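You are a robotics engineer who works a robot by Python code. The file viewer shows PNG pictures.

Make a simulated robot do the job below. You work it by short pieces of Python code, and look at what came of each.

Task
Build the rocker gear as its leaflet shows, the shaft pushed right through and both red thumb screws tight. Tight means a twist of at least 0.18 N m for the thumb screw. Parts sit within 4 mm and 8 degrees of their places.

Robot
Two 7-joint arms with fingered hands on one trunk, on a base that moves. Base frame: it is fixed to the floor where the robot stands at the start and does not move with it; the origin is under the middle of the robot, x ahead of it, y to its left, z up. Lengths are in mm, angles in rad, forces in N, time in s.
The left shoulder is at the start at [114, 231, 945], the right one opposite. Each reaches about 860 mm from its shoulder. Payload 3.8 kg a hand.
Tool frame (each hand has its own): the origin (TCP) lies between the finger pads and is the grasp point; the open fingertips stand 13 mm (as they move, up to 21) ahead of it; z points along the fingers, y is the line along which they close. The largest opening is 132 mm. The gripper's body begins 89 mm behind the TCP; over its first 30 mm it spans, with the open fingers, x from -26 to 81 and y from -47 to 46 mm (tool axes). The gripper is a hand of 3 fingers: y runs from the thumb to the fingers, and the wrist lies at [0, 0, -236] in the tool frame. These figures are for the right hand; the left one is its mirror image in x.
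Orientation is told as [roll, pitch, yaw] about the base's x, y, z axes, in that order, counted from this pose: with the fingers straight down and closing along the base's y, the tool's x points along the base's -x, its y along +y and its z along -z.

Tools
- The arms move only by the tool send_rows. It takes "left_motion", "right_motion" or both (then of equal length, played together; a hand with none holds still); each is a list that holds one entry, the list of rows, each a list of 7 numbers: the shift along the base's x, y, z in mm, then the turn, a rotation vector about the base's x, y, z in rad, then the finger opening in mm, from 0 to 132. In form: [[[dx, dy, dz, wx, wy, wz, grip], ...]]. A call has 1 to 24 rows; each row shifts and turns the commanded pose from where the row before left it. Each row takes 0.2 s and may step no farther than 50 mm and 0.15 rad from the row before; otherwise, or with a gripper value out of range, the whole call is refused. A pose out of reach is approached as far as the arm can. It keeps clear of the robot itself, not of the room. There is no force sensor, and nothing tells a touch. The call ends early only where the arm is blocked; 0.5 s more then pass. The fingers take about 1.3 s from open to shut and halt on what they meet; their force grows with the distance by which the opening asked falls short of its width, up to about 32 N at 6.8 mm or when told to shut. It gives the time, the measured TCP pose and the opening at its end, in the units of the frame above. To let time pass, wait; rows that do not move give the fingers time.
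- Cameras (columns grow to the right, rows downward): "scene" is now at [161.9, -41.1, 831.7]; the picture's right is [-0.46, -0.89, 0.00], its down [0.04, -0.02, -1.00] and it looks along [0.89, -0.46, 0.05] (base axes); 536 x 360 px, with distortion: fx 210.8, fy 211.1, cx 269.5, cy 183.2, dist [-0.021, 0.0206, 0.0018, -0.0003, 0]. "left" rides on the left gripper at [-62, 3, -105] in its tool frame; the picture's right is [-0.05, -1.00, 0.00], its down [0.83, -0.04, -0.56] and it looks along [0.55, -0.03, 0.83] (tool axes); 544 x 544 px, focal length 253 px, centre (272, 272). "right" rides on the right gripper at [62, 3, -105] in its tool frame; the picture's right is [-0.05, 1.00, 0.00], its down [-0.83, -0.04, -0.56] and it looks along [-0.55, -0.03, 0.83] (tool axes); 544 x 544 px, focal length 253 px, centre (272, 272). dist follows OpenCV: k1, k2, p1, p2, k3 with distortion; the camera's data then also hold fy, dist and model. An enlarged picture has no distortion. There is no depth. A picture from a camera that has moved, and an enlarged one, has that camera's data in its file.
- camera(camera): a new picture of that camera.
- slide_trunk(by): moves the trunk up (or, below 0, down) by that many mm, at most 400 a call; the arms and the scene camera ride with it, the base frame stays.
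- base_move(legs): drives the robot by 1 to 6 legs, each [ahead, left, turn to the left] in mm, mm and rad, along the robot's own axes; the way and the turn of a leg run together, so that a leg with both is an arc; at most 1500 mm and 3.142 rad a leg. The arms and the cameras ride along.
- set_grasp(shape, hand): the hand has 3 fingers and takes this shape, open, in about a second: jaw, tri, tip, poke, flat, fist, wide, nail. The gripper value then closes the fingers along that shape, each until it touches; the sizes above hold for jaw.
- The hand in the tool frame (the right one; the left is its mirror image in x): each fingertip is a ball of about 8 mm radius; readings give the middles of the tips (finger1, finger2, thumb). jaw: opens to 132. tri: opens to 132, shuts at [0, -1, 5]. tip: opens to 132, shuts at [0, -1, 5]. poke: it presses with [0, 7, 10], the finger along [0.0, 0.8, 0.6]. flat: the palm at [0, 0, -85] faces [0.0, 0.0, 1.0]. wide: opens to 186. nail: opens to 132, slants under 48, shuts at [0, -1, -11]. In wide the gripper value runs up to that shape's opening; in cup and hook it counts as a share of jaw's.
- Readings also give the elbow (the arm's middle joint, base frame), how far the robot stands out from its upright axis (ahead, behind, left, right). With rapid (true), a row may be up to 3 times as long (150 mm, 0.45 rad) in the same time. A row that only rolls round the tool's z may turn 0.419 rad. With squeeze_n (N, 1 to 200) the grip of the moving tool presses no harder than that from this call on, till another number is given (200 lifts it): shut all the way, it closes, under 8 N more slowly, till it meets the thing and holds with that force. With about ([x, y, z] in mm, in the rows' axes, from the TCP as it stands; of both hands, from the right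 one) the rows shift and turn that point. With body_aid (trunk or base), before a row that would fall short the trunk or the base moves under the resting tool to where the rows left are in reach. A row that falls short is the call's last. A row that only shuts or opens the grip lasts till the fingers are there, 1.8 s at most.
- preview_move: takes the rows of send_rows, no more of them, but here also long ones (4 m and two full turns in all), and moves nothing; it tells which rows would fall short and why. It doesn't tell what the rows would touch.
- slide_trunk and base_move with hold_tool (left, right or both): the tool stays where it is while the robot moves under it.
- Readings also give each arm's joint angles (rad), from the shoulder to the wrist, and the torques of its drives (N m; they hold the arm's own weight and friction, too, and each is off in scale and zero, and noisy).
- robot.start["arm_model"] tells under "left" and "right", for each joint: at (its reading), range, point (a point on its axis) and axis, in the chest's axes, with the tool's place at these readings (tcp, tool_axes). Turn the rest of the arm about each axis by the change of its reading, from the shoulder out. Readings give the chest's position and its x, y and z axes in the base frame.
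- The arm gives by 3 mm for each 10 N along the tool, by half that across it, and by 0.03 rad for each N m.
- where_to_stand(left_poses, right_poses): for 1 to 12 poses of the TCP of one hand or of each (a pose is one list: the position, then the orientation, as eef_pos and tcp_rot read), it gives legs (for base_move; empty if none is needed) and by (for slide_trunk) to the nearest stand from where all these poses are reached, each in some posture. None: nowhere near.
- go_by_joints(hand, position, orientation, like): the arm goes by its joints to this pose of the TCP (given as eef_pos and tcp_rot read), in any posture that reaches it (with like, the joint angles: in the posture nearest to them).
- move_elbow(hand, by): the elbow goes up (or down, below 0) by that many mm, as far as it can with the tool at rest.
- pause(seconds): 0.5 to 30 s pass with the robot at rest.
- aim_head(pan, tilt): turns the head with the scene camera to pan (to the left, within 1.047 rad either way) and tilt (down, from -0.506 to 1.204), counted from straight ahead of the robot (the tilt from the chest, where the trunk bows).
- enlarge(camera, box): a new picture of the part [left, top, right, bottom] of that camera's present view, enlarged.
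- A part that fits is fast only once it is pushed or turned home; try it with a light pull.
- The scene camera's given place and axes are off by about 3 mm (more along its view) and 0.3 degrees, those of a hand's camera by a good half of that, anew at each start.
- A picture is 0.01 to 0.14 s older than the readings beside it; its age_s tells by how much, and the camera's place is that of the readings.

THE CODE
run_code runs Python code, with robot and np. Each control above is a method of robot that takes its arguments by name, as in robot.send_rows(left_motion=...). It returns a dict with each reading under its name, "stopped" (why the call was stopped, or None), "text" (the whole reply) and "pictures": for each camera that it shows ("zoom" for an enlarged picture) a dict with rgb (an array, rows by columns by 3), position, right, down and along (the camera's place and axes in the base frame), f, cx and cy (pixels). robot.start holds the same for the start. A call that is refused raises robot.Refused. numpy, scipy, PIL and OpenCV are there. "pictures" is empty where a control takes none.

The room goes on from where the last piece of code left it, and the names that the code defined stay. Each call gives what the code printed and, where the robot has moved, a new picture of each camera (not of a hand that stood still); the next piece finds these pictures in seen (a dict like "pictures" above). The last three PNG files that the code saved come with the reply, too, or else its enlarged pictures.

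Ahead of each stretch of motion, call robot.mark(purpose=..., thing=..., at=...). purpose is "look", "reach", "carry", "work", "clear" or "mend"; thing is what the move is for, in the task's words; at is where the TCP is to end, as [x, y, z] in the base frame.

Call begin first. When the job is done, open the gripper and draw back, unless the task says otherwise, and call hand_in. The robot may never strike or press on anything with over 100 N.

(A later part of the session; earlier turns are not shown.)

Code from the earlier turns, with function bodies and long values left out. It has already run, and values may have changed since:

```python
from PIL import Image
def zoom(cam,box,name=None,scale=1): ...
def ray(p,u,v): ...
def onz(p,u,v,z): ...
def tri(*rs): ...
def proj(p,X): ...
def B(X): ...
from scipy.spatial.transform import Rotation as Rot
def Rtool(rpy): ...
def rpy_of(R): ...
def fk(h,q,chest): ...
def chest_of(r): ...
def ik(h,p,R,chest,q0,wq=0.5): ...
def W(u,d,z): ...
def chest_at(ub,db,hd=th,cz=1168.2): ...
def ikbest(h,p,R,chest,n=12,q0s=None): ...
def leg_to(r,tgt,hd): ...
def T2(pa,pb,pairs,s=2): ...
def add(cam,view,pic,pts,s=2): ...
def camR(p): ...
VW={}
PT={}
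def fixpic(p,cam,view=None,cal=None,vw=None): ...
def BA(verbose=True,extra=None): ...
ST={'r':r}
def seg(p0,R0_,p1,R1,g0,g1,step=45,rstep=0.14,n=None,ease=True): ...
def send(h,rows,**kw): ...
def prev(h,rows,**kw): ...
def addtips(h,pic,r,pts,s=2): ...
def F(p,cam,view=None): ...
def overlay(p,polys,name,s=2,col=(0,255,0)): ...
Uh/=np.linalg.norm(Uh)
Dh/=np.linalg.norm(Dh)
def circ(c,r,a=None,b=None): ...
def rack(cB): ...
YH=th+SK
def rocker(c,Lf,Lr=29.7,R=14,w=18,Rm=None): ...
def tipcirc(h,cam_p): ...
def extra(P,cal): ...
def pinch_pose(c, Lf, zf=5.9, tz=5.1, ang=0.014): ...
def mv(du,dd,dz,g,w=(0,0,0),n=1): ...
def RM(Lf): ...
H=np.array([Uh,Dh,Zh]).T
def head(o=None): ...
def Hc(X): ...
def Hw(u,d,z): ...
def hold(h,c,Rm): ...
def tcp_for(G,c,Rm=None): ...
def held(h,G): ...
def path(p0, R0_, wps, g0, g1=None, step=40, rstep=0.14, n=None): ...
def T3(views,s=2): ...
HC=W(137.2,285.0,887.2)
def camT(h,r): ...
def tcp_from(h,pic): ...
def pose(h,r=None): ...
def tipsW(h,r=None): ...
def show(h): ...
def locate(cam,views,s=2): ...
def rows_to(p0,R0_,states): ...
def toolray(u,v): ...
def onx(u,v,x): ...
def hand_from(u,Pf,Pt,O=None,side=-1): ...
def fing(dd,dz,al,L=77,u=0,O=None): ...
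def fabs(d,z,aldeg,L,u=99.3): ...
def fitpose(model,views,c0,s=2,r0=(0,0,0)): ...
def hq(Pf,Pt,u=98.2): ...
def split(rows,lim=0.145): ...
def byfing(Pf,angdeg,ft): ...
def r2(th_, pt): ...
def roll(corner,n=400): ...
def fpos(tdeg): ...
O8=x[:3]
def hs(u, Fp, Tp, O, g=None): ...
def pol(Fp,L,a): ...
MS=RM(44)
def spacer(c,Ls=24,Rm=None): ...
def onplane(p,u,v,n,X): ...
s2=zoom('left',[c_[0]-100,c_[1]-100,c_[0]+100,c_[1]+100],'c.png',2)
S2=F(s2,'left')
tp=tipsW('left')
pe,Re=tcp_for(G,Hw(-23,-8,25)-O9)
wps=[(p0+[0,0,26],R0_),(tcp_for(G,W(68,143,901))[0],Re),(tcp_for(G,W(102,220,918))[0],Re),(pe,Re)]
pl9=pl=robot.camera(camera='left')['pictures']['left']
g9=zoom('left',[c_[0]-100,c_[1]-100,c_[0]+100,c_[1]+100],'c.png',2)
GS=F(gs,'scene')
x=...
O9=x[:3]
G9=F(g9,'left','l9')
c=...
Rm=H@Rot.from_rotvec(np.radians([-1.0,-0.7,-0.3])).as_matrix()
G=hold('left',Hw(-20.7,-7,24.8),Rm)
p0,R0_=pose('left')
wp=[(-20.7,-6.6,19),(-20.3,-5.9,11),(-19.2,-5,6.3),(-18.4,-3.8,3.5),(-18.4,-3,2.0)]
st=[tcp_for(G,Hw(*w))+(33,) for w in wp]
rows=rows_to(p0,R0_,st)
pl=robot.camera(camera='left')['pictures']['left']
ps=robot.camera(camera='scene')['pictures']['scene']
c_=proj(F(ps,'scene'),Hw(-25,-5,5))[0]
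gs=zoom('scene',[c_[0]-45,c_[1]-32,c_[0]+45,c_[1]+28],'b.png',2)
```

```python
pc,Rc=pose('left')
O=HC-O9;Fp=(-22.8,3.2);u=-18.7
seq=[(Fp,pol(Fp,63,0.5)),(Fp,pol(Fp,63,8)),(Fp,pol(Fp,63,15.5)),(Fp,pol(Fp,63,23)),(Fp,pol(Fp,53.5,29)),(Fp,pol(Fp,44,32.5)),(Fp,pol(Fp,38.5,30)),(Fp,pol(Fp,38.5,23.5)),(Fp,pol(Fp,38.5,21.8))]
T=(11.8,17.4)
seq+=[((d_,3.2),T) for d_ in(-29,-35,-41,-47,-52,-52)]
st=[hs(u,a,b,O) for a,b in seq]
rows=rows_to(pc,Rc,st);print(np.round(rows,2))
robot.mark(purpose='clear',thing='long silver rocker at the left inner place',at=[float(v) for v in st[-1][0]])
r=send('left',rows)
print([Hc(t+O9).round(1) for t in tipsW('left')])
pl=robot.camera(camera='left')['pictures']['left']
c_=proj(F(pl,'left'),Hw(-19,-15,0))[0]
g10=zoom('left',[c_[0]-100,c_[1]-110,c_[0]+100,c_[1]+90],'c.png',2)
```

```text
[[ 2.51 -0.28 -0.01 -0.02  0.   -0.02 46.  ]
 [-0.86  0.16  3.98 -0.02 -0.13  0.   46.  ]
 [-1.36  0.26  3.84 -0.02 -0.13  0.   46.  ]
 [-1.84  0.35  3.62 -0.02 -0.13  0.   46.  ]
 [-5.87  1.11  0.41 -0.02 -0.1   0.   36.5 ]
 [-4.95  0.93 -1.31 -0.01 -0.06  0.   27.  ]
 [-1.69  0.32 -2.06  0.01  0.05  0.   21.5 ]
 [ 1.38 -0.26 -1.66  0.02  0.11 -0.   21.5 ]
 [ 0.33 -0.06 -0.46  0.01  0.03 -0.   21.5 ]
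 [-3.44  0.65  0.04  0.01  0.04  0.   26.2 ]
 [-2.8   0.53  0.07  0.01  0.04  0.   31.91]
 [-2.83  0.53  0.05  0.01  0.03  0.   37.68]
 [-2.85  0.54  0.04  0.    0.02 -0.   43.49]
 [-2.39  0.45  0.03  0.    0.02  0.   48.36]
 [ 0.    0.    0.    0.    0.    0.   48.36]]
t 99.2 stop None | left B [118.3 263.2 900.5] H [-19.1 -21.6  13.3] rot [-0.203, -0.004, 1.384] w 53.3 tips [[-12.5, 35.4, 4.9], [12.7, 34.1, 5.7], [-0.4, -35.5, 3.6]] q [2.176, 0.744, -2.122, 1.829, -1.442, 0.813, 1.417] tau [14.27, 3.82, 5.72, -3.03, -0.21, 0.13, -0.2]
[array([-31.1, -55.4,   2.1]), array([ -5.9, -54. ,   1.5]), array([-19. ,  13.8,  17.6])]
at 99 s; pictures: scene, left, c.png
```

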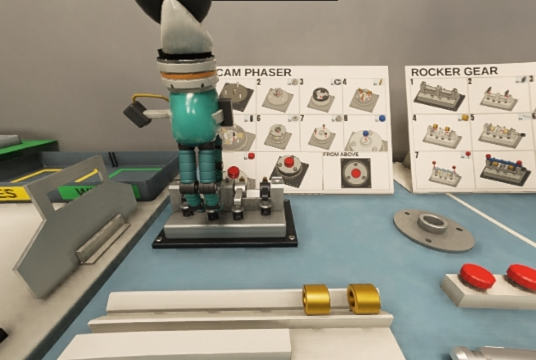

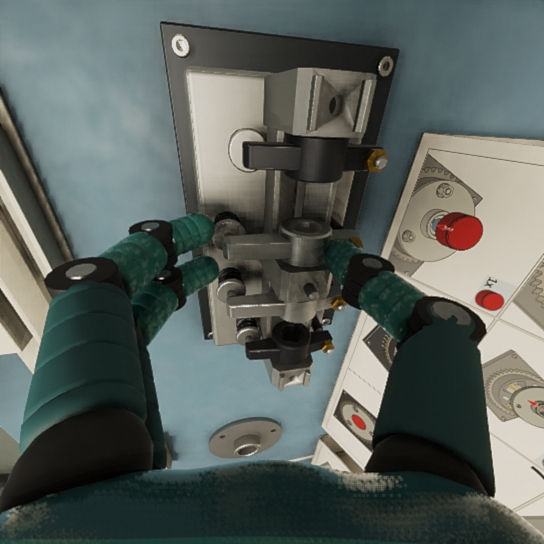

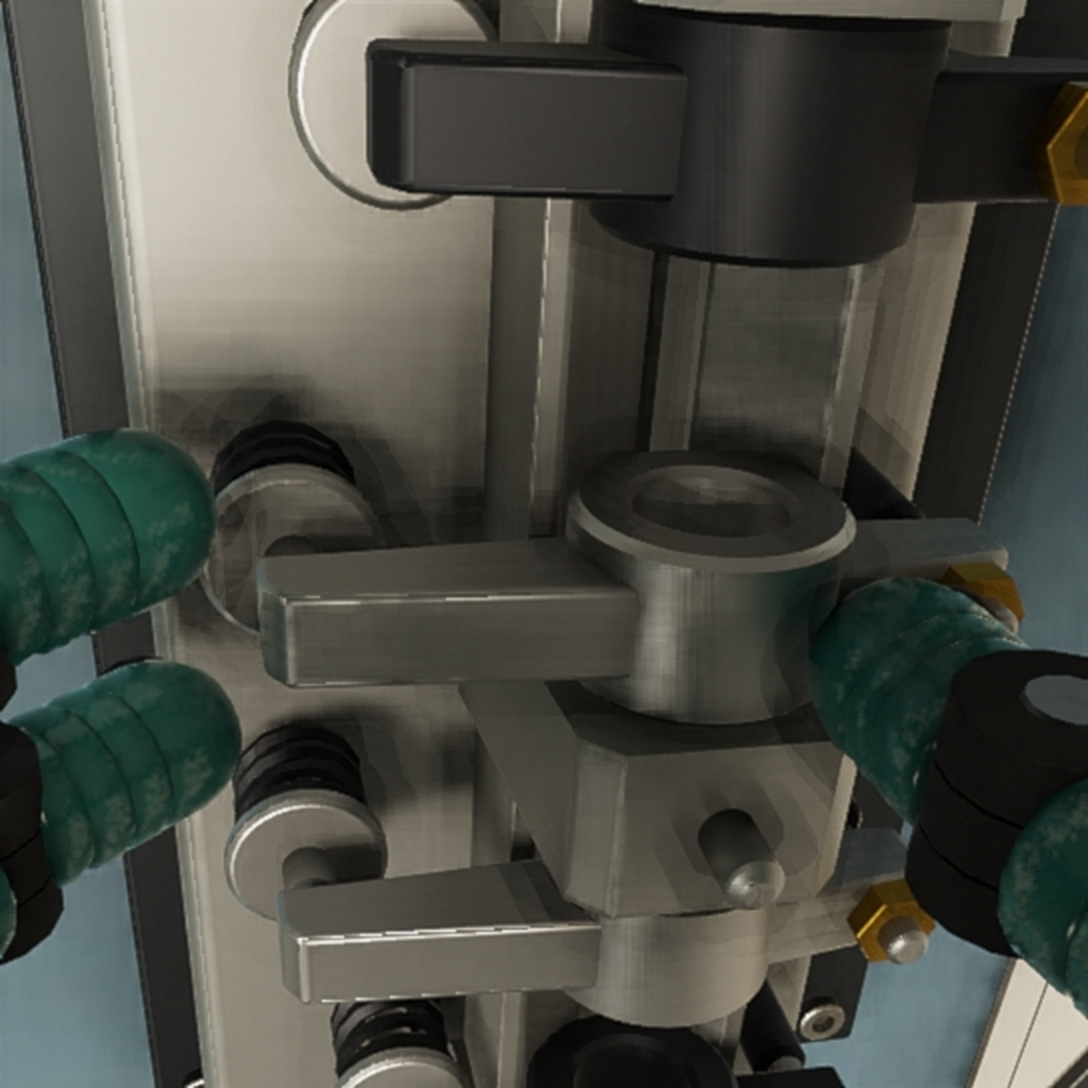

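```python
p0,R0_=pose('left');tt=np.array(ST['r']['left_fingertips'][2]);g=48.36
def bythumb(P,ang):
    R=Rot.from_rotvec(np.radians(ang)*Uh).as_matrix()@Rtool([0,0,YH+np.pi/2]);return Hw(*P)-O8*0.5-O9*0.5-R@tt,R,g
st=[bythumb(P,a) for P,a in[((-19,13.8,28),11.6),((-6,12,34),10),((18,8,35),8),((36,3,30),6),((41,1,18),5),((40.5,1,8),5),((37.5,1,6),5),((34.8,1,6),5),((34.8,1,6),5),((41.5,1,6),5),((47.2,1,6),5),((47.2,1,6),5),((43,1,9),5),((43,0,26),5)]]
rows=rows_to(p0,R0_,st)
Osp=W(254.4,116,847.1)
pe,Re,ge=hs(0,pol((0,24),26,165),pol((0,24),26.5,-2),Osp);print(ge,rpy_of(Re))
r2_=path(st[-1][0],st[-1][1],[(st[-1][0]+[0,0,7]-Dh*22+Uh*10,st[-1][1]),(W(240,150,905),Re),(pe,Re)],g,step=38)
for i,w in enumerate(r2_): w[6]=g if i<2 else (42 if i==2 else 35.5)
print(np.round(rows+r2_,1),len(rows+r2_))
robot.mark(purpose='work',thing='make room for the brass spacer between the right rockers',at=[float(v) for v in st[10][0]])
r=send('left',rows)
ps=robot.camera(camera='scene')['pictures']['scene']
c_=proj(F(ps,'scene'),Hw(40,-5,5))[0]
gs=zoom('scene',[c_[0]-45,c_[1]-32,c_[0]+45,c_[1]+28],'b.png',2)
pl=robot.camera(camera='left')['pictures']['left']
c_=proj(F(pl,'left'),Hw(35,0,0))[0]
g10=zoom('left',[c_[0]-100,c_[1]-110,c_[0]+100,c_[1]+90],'c.png',2)
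```

```text
35.1625531322428 [ 0.17 -0.    1.38]
[[  0.2  -0.3  10.1  -0.    0.    0.   48.4]
 [ -4.3 -12.4   7.    0.    0.   -0.   48.4]
 [ -8.4 -22.8   2.2   0.    0.    0.   48.4]
 [ -8.3 -16.8  -3.8   0.    0.   -0.   48.4]
 [ -2.9  -4.5 -11.4   0.    0.   -0.   48.4]
 [  0.1   0.5 -10.    0.    0.    0.   48.4]
 [  0.6   2.9  -2.    0.    0.    0.   48.4]
 [  0.5   2.7   0.    0.    0.    0.   48.4]
 [  0.    0.    0.    0.    0.    0.   48.4]
 [ -1.2  -6.6   0.    0.    0.    0.   48.4]
 [ -1.1  -5.6   0.    0.    0.    0.   48.4]
 [  0.    0.    0.    0.    0.    0.   48.4]
 [  0.8   4.1   3.    0.    0.    0.   48.4]
 [ -1.    0.2  17.    0.    0.    0.   48.4]
 [-16.8  -4.1   5.    0.    0.    0.   48.4]
 [-33.3 -11.7  -2.5   0.    0.1  -0.   48.4]
 [-33.2 -12.5  -5.7   0.    0.1   0.   42. ]
 [-32.3 -11.3  -8.8   0.    0.1  -0.   35.5]
 [-19.9  -4.2 -14.9   0.    0.    0.   35.5]
 [ -9.9  -2.1  -7.4   0.    0.    0.   35.5]] 20
t 102.4 stop None | left B [181.7 248.9 911.5] H [ 44.1 -36.7  24.3] rot [-0.089, 0.001, 1.384] w 49.1 tips [[-12.1, 32.4, 5.0], [12.1, 32.2, 5.6], [-0.5, -33.1, 4.3]] q [2.155, 0.609, -2.007, 1.667, -1.22, 0.935, 1.309] tau [14.51, 4.39, 5.29, -3.17, -0.01, 0.12, -0.24]
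at 102 s; pictures: scene, left, b.png, c.png
```

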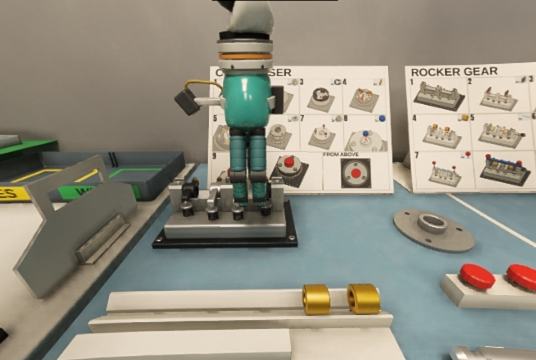

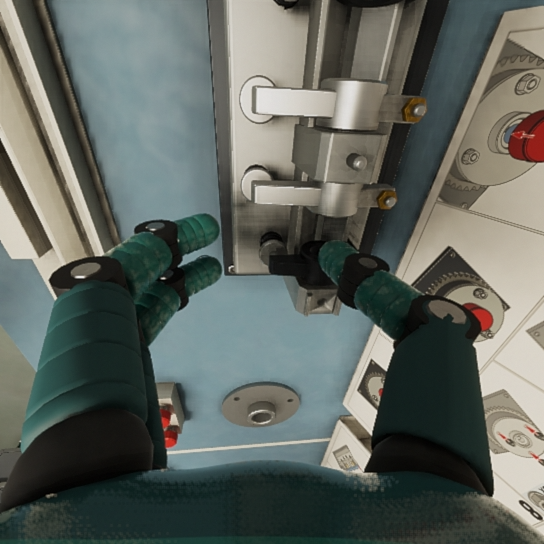

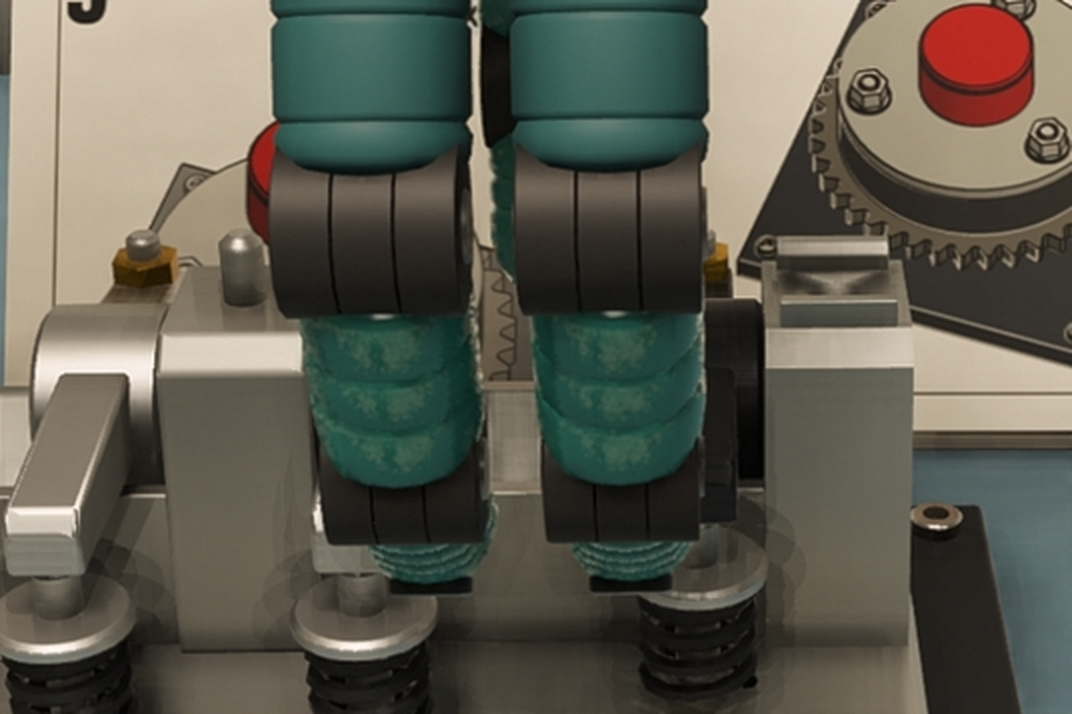

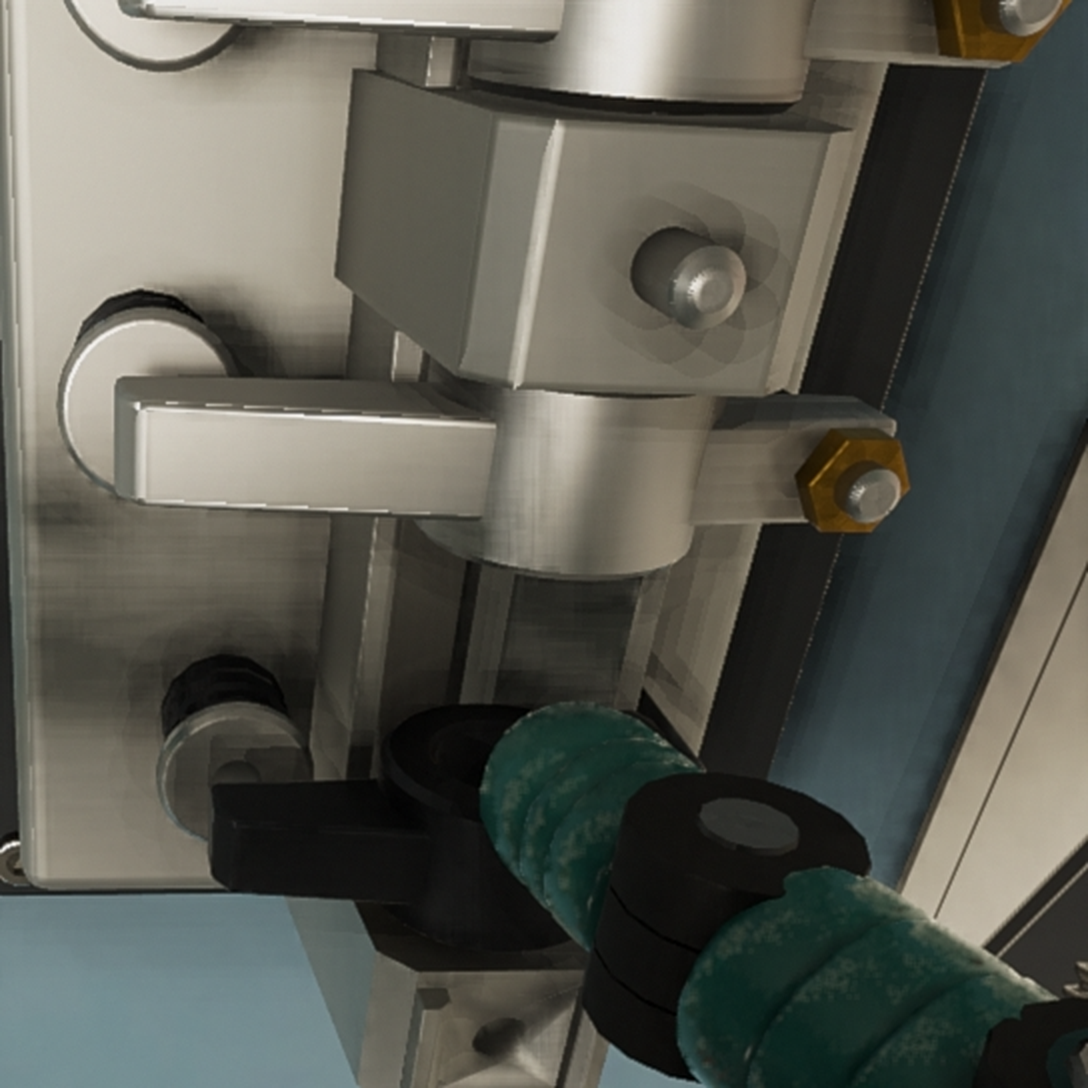

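```python
robot.mark(purpose='reach',thing='brass spacer',at=[float(v) for v in pe-[0,0,24]])
r=send('left',r2_)
pl=robot.camera(camera='left')['pictures']['left']
c_=proj(F(pl,'left'),W(254.4,116,852))[0]
s1=zoom('left',[c_[0]-70,c_[1]-70,c_[0]+70,c_[1]+70],None,2)
S1=F(s1,'left');overlay(S1,spacer(W(254.4,116,847.1))+tipcirc('left',S1),'c.png')
ps=robot.camera(camera='scene')['pictures']['scene']
c_=proj(F(ps,'scene'),Hw(0,-5,0))[0]
gs=zoom('scene',[c_[0]-60,c_[1]-40,c_[0]+60,c_[1]+40],'b.png',2);GS=F(gs,'scene')
print([B(t).round(1) for t in tipsW('left')])
```

```text
t 104.0 stop None | left B [256.2 117.3 876.8] H [ 117.1 -169.   -10.4] rot [0.169, 0.005, 1.384] w 34.6 tips [[-12.2, 25.4, 5.2], [12.3, 24.9, 5.9], [-0.2, -24.7, 3.6]] q [2.103, 0.424, -1.908, 1.737, -1.068, 0.949, 1.463] tau [13.98, 5.4, 5.57, -2.48, 0.02, 0.14, -0.21]
[array([244.3,  91.3, 875.9]), array([268.8,  91.9, 875.2]), array([255.8, 141.1, 869.1])]
at 104 s; pictures: scene, left, c.png, b.png
```

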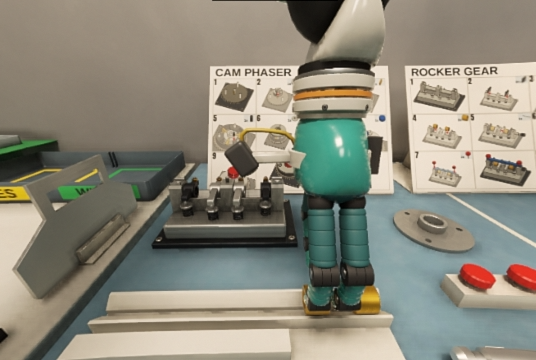

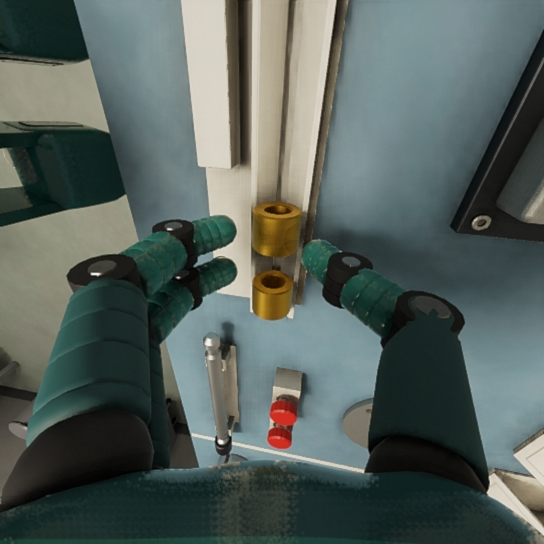

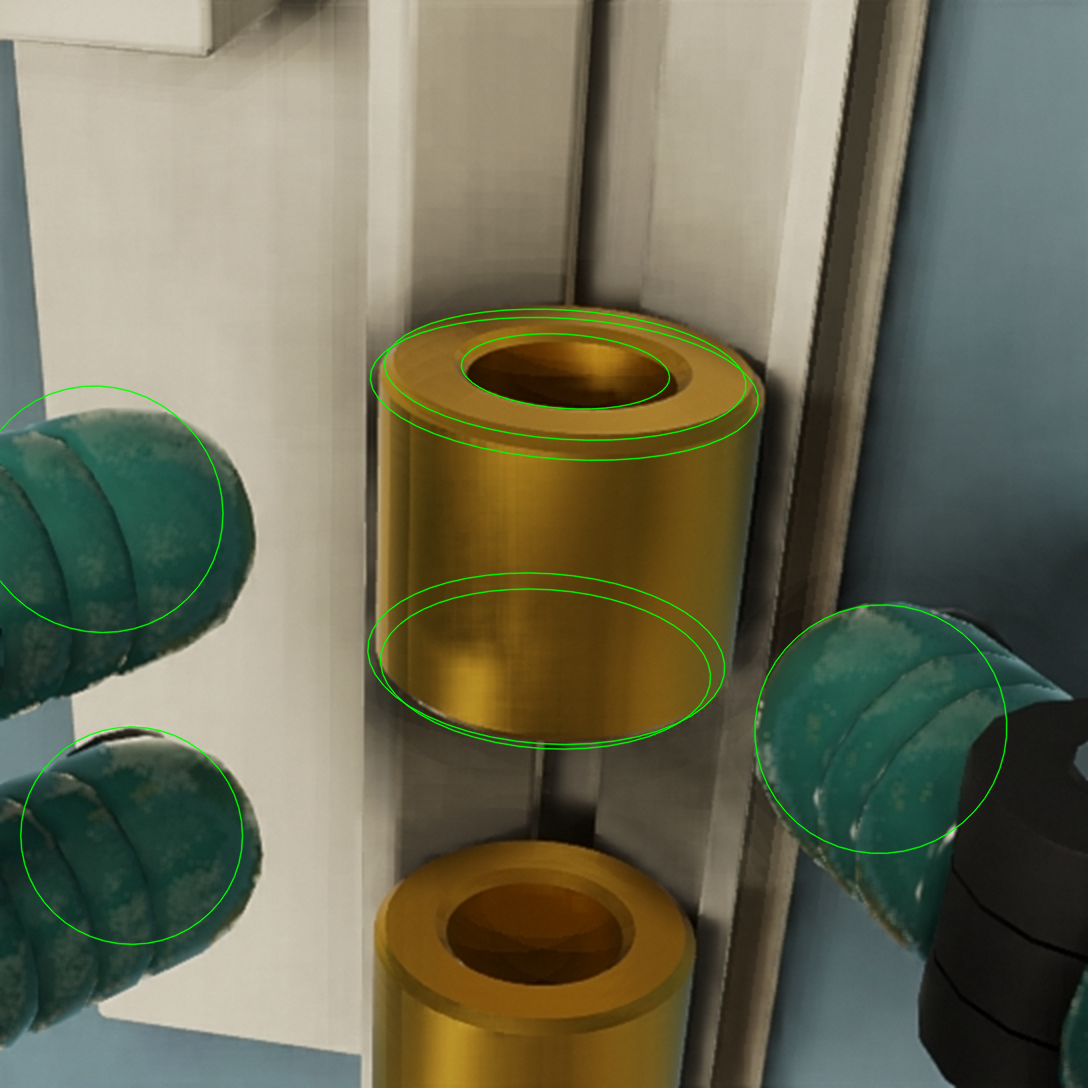

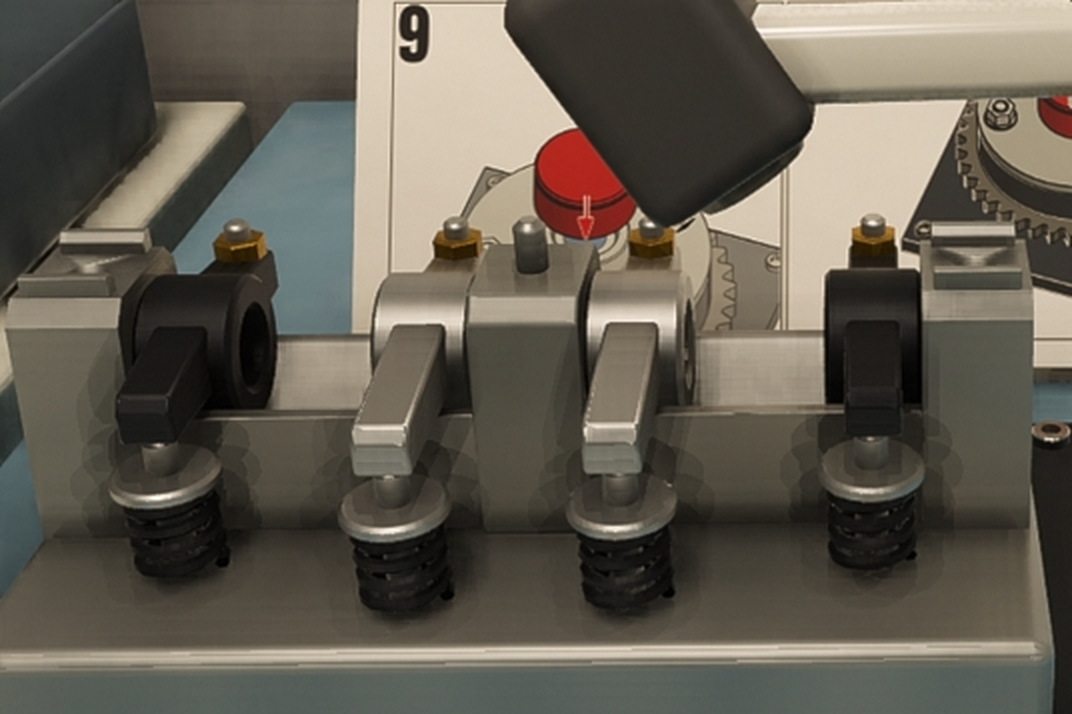

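```python
print([Hc(onplane(GS,(uv[0]+.5)/2,(uv[1]+.5)/2,Dh,Hw(0,25,0))).round(2)[0] for uv in[(236,226),(455,223),(652,222),(873,220)]])
Osp=W(254.3,116.6,847.1)
p0,R0_=pose('left')
def spst(h,rad,g): return hs(0,pol((0,h),rad-0.3,173),pol((0,h),rad+0.3,3),Osp,g)
st=[(p,R,g) for p,R,g in [spst(16,25,35.5),spst(5,25,35.5),spst(-0.7,25,35.5),spst(-0.7,20.5,17),spst(-0.7,20.5,17)]]
Rg=st[-1][1];st[0]=(st[0][0],Rot.from_rotvec(0.5*Rot.from_matrix(Rg@R0_.T).as_rotvec()).as_matrix()@R0_,35.5)
st[3]=(st[2][0],st[2][1],17);st[4]=st[3]
rows=rows_to(p0,R0_,st);print(np.round(rows,2))
r=send('left',rows,squeeze_n=10)
pl=robot.camera(camera='left')['pictures']['left']
c_=proj(F(pl,'left'),W(254.4,116,850))[0]
s2=zoom('left',[c_[0]-70,c_[1]-70,c_[0]+70,c_[1]+70],None,2)
S2=F(s2,'left');overlay(S2,spacer(Osp)+tipcirc('left',S2),'c.png')
print([(H.T@(t-Osp)).round(1) for t in tipsW('left')])
```

```text
[np.float64(-63.09), np.float64(-19.88), np.float64(19.02), np.float64(62.75)]
[[ -0.42   2.02  -7.09  -0.01  -0.06   0.    35.5 ]
 [  0.     0.   -11.    -0.01  -0.06   0.    35.5 ]
 [  0.     0.    -5.7    0.     0.     0.    35.5 ]
 [  0.     0.     0.     0.     0.     0.    17.  ]
 [  0.     0.     0.     0.     0.     0.    17.  ]]
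t 106.1 stop None | left B [252.6 116.  854.5] H [ 113.5 -170.3  -32.7] rot [0.051, -0.0, 1.385] w 24.0 tips [[-12.0, 19.1, 5.4], [12.2, 19.3, 5.4], [0.2, -20.3, 3.9]] q [2.162, 0.361, -2.009, 1.817, -1.215, 0.805, 1.641] tau [13.08, 5.16, 5.42, -1.83, 0.04, -0.01, -0.13]
[array([-13.7, -20. ,   3. ]), array([ 10.5, -20.2,   3. ]), array([-1.5, 19.5,  2.4])]
at 106 s; pictures: scene, left, c.png
```

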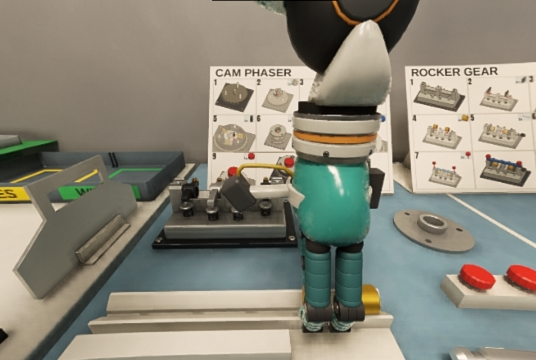

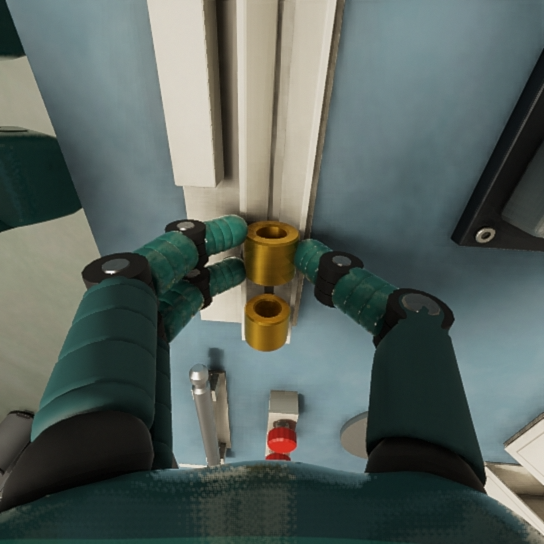

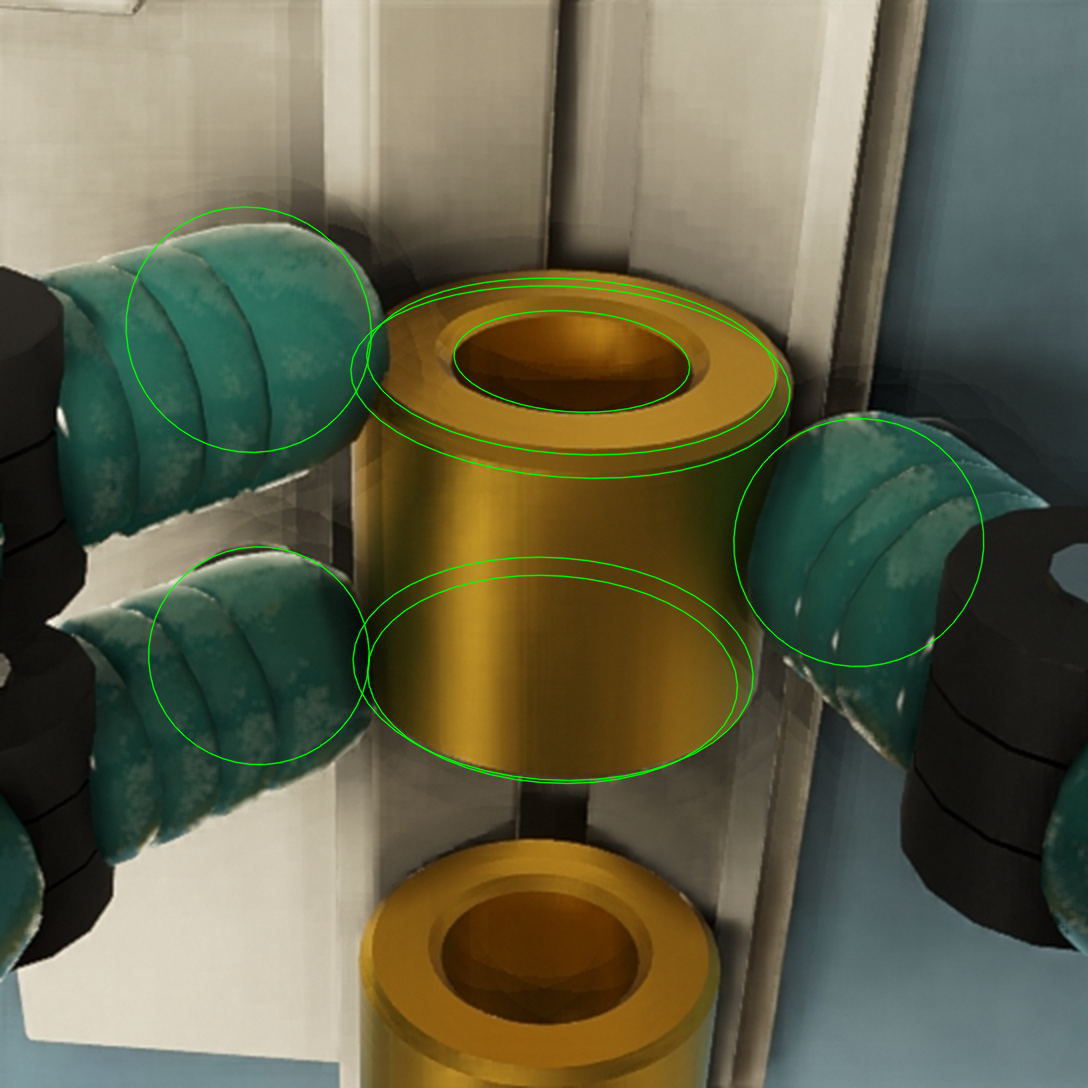

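```python
G=hold('left',W(253.9,116.6,847.1),H)
p0,R0_=pose('left')
Rsp=H@Rot.from_rotvec([np.radians(-17),0,0]).as_matrix()
Oa=(O8+O9)/2
pe,Re=tcp_for(G,Hw(-41.5,0,33)-Oa,Rsp)
def Rk(a): return H@Rot.from_rotvec([np.radians(-17*a),0,0]).as_matrix()
wps=[(p0+[0,0,24],R0_),tcp_for(G,W(225,145,903),Rk(.25)),tcp_for(G,Hw(-15,-65,42),Rk(.75)),tcp_for(G,Hw(-39,-18,39),Rk(1)),(pe,Re)]
rows=path(p0,R0_,wps,17,step=34)
print(np.round(rows,1),rpy_of(Re));prev('left',rows)
robot.mark(purpose='carry',thing='brass spacer to the left gap',at=[float(v) for v in pe-[0,0,26]])
r=send('left',rows)
pl9=pl=robot.camera(camera='left')['pictures']['left']
c_=proj(F(pl,'left'),Hw(-41,0,18))[0]
g9=zoom('left',[c_[0]-100,c_[1]-100,c_[0]+100,c_[1]+100],'c.png',2)
Image.fromarray(pl['rgb']).resize((1088,1088),Image.LANCZOS).save('a.png')
ps=robot.camera(camera='scene')['pictures']['scene']
c_=proj(F(ps,'scene'),Hw(-41,-5,18))[0]
gs=zoom('scene',[c_[0]-45,c_[1]-30,c_[0]+45,c_[1]+30],None,2)
GS=F(gs,'scene');overlay(GS,spacer(held('left',G)[0]+Oa),'b.png');print(Hc(held('left',G)[0]+Oa))
```

```text
[[ 0.   0.  16.3  0.   0.   0.  17. ]
 [16.4 10.9 23.   0.   0.   0.  17. ]
 [21.8 15.5 17.7  0.   0.   0.  17. ]
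 [23.7 21.4  6.6  0.   0.  -0.  17. ]
 [23.7 21.4  6.6  0.   0.   0.  17. ]
 [23.7 21.4  6.6  0.   0.   0.  17. ]
 [25.2 19.   4.9  0.   0.   0.  17. ]
 [31.3  9.  -1.9  0.   0.   0.  17. ]
 [21.7  3.7 -3.8  0.   0.  -0.  17. ]
 [10.7 -0.4 -4.   0.   0.   0.  17. ]] [ 0.35 -0.    1.39]
every row is in reach
left fingertips at the last pose, as now bent (base frame): [[1188.0, -445.0, 929.0], [1184.0, -468.0, 929.0], [1222.0, -463.0, 916.0]]
t 108.5 stop None | left B [ 95.1 286.2 928.1] H [-42.1   1.7  40.9] rot [0.353, -0.002, 1.387] w 16.4 tips [[-12.1, 15.8, 4.7], [12.3, 14.8, 4.5], [-0.2, -18.0, 4.1]] q [1.92, 0.634, -1.869, 1.089, -0.871, 1.487, 0.688] tau [17.31, 4.65, 5.33, -2.28, -0.02, 0.24, -0.08]
[-40.54  -0.3   34.64]
at 109 s; pictures: scene, left, c.png, a.png, b.png
```

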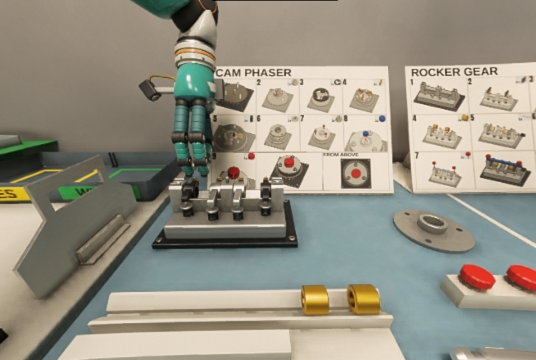

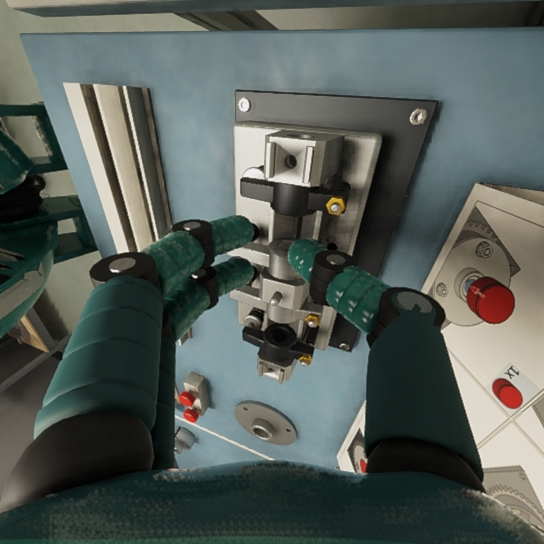

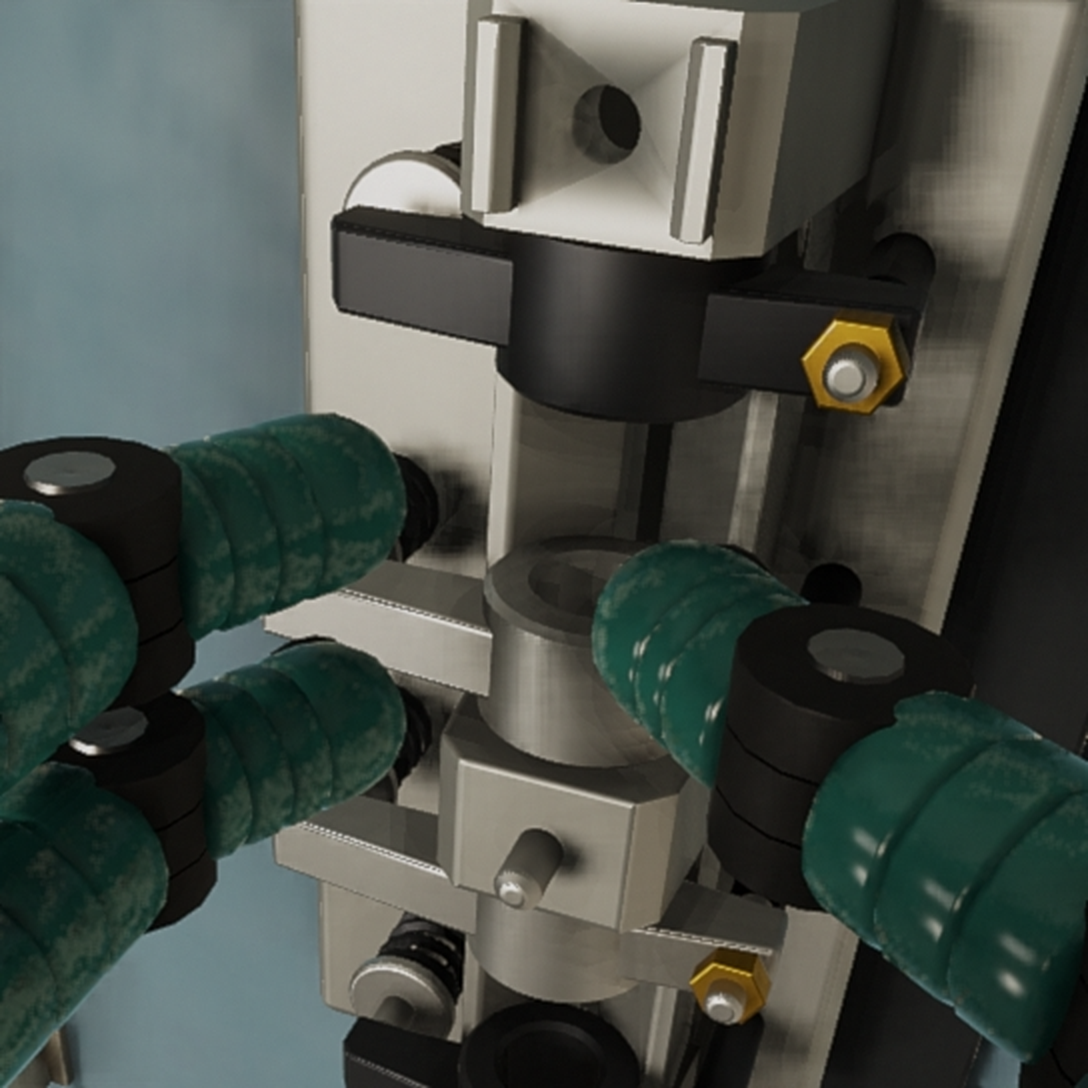

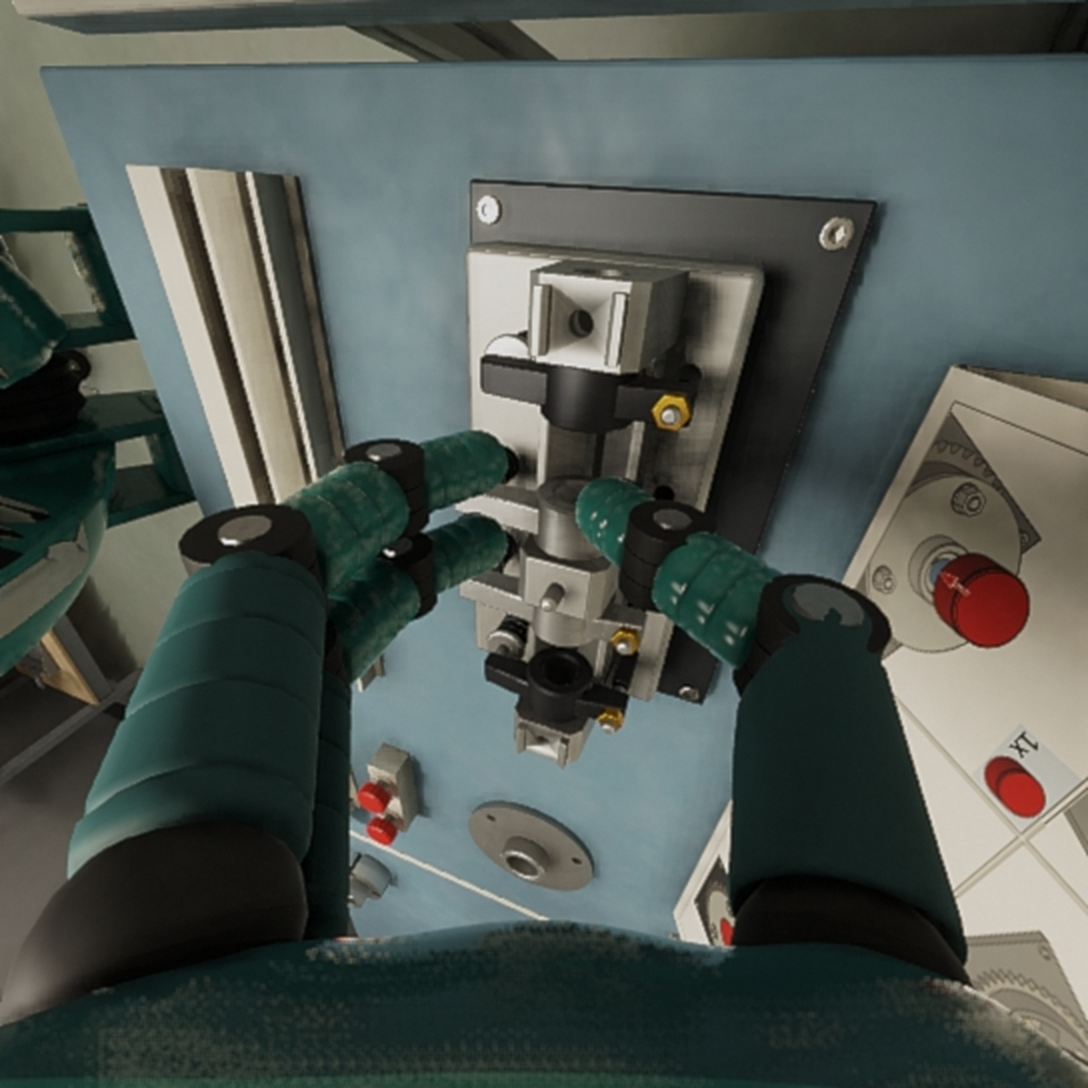

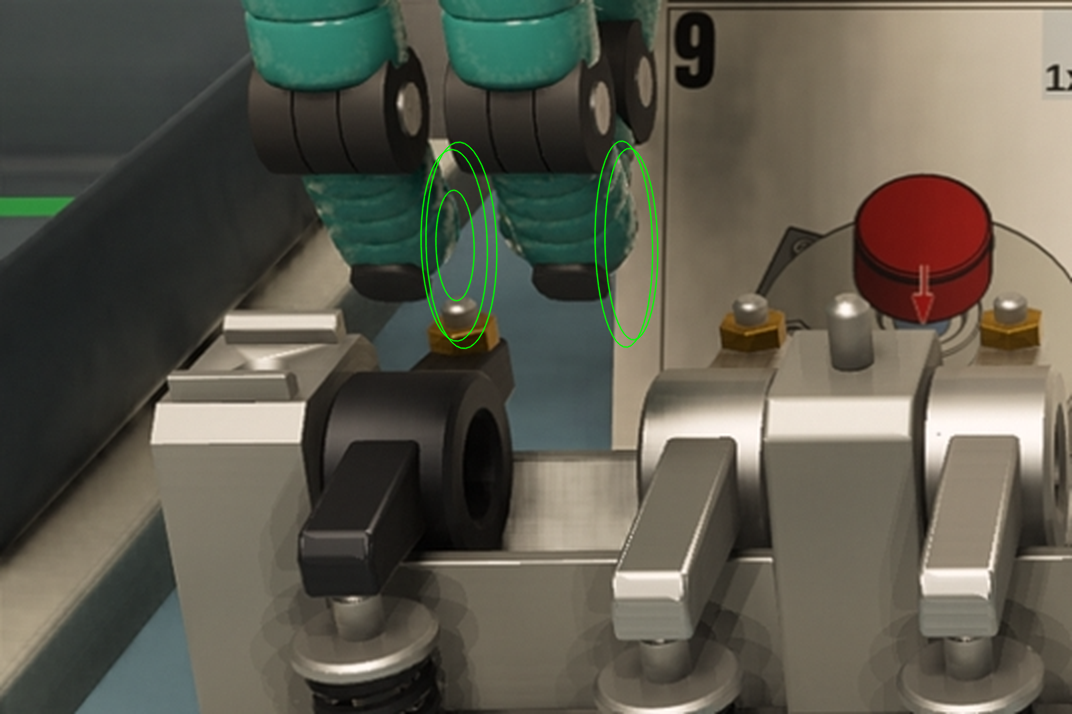

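```python
c_=proj(F(ps,'scene'),W(280,116,850))[0]
gsp=zoom('scene',[c_[0]-45,c_[1]-30,c_[0]+45,c_[1]+30],None,2);GSP=F(gsp,'scene')
overlay(GSP,spacer(W(253.3,116,847.1))+spacer(W(304.4,116.6,847.1)),'b.png')
p0,R0_=pose('left')
Osp=W(253.0,116.5,847.1)
pe,Re,ge=hs(0,(-26,20),(26.5,20),Osp)
def Rs(a): return Rot.from_rotvec(a*Rot.from_matrix(Re@R0_.T).as_rotvec()).as_matrix()@R0_
rows=path(p0,R0_,[(Hw(-20,-50,44),Rs(.25)),(W(225,140,905),Rs(.85)),(W(249,119,884),Re),(pe,Re)],17,step=42)
for i,w in enumerate(rows): w[6]=[17,23,29,35.5][min(i,3)]
print(np.round(rows,1))
robot.mark(purpose='mend',thing='brass spacer that slipped back into the rack',at=[float(v) for v in pe-[0,0,22]])
r=send('left',rows)
pl=robot.camera(camera='left')['pictures']['left']
c_=proj(F(pl,'left'),W(254.4,116,852))[0]
s1=zoom('left',[c_[0]-70,c_[1]-70,c_[0]+70,c_[1]+70],None,2)
S1=F(s1,'left');overlay(S1,spacer(Osp)+tipcirc('left',S1),'c.png')
print([(H.T@(t-Osp)).round(1) for t in tipsW('left')])
```

```text
[[-19.   -4.2   1.1  -0.   -0.   -0.   17. ]
 [-37.5  -9.1   1.6  -0.   -0.1  -0.   23. ]
 [-30.5 -23.1  -7.   -0.   -0.1  -0.   29. ]
 [-30.5 -23.1  -7.   -0.   -0.1  -0.   35.5]
 [-30.5 -23.1  -7.   -0.   -0.1  -0.   35.5]
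 [-29.  -22.1 -11.5  -0.   -0.1  -0.   35.5]
 [-17.6 -13.5 -15.3  -0.   -0.   -0.   35.5]
 [ -3.3  -3.1 -11.6   0.    0.    0.   35.5]]
t 110.5 stop None | left B [252.7 116.6 869.6] H [ 113.5 -169.7  -17.6] rot [0.016, -0.002, 1.387] w 34.0 tips [[-12.0, 25.9, 4.6], [12.5, 26.6, 4.9], [0.2, -25.7, 5.2]] q [2.203, 0.382, -1.99, 1.857, -1.243, 0.819, 1.689] tau [12.75, 6.02, 5.3, -1.84, -0.15, 0.01, -0.17]
[array([-12.3, -25.9,  18.4]), array([ 12.2, -26.5,  18. ]), array([-0.2, 25.7, 16.9])]
at 110 s; pictures: scene, left, b.png, c.png
```

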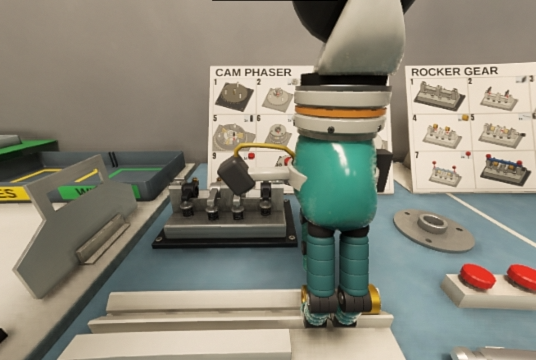

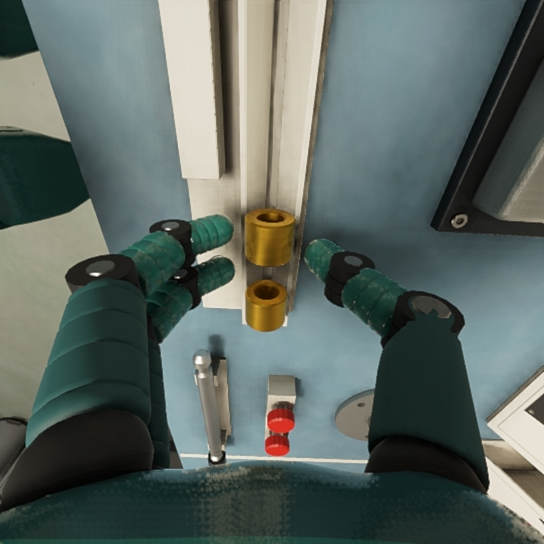

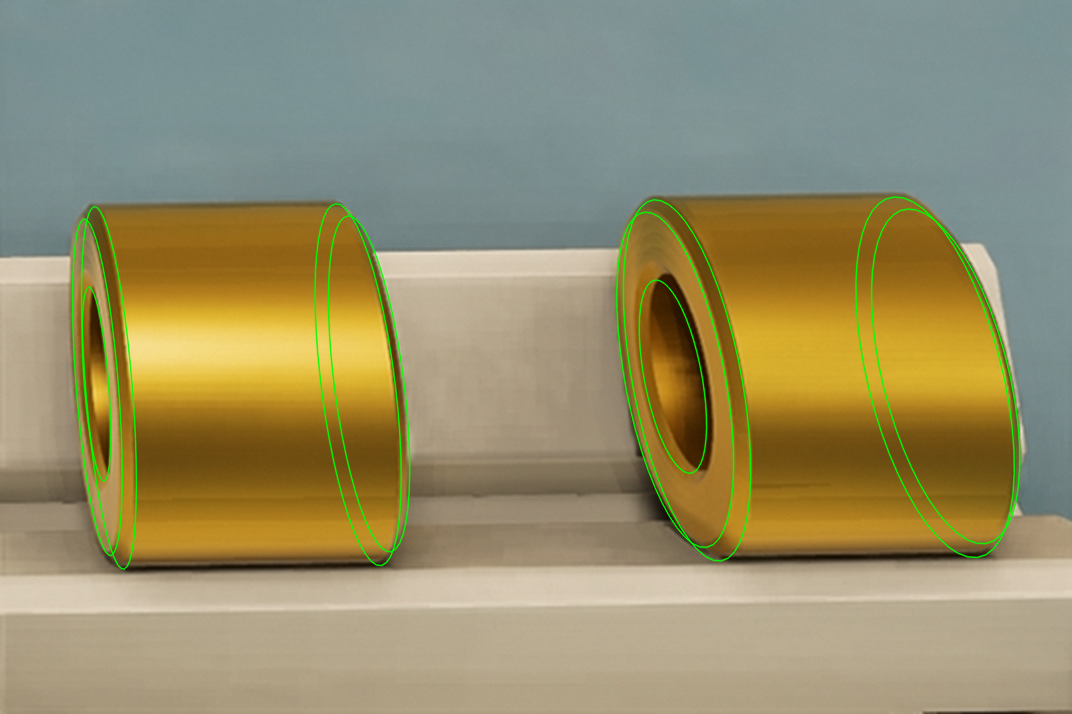

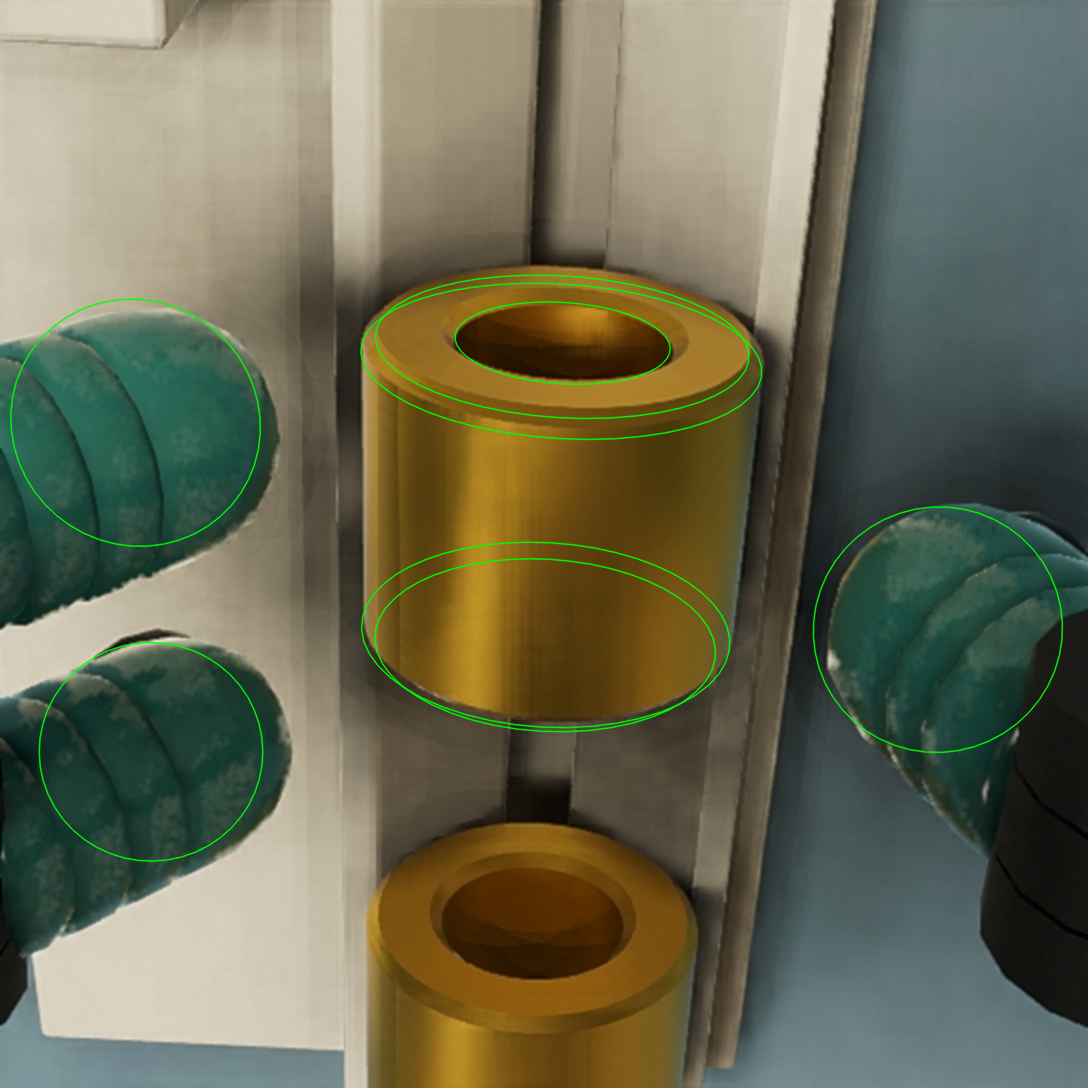

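```python
Osp=W(252.5,116.8,846.7)
p0,R0_=pose('left')
def sp2(h,g): return hs(0,(-26,h),(26.2,h),Osp,g)
st=[sp2(9,35.5),sp2(0.5,35.5),sp2(-2.8,35.5),sp2(-2.8,17),sp2(-2.8,17)]
r=send('left',rows_to(p0,R0_,st),squeeze_n=10)
print([(H.T@(t-Osp)).round(1) for t in tipsW('left')])
pl=robot.camera(camera='left')['pictures']['left']
c_=proj(F(pl,'left'),W(254.4,116,850))[0]
s2=zoom('left',[c_[0]-70,c_[1]-70,c_[0]+70,c_[1]+70],None,2)
S2=F(s2,'left');overlay(S2,spacer(Osp)+tipcirc('left',S2),'c.png')
```

```text
t 112.4 stop None | left B [251.  115.3 848.8] H [ 111.8 -171.   -38.4] rot [0.016, -0.0, 1.378] w 24.1 tips [[-12.3, 20.2, 5.1], [12.2, 20.8, 4.6], [0.1, -21.0, 3.7]] q [2.173, 0.344, -2.026, 1.838, -1.272, 0.778, 1.698] tau [12.17, 3.96, 4.56, -0.79, 0.1, -0.14, -0.11]
[array([-14. , -21.7,  -2.6]), array([ 10.5, -22.5,  -2.1]), array([-1.3, 19.4, -1.9])]
at 112 s; pictures: scene, left, c.png
```

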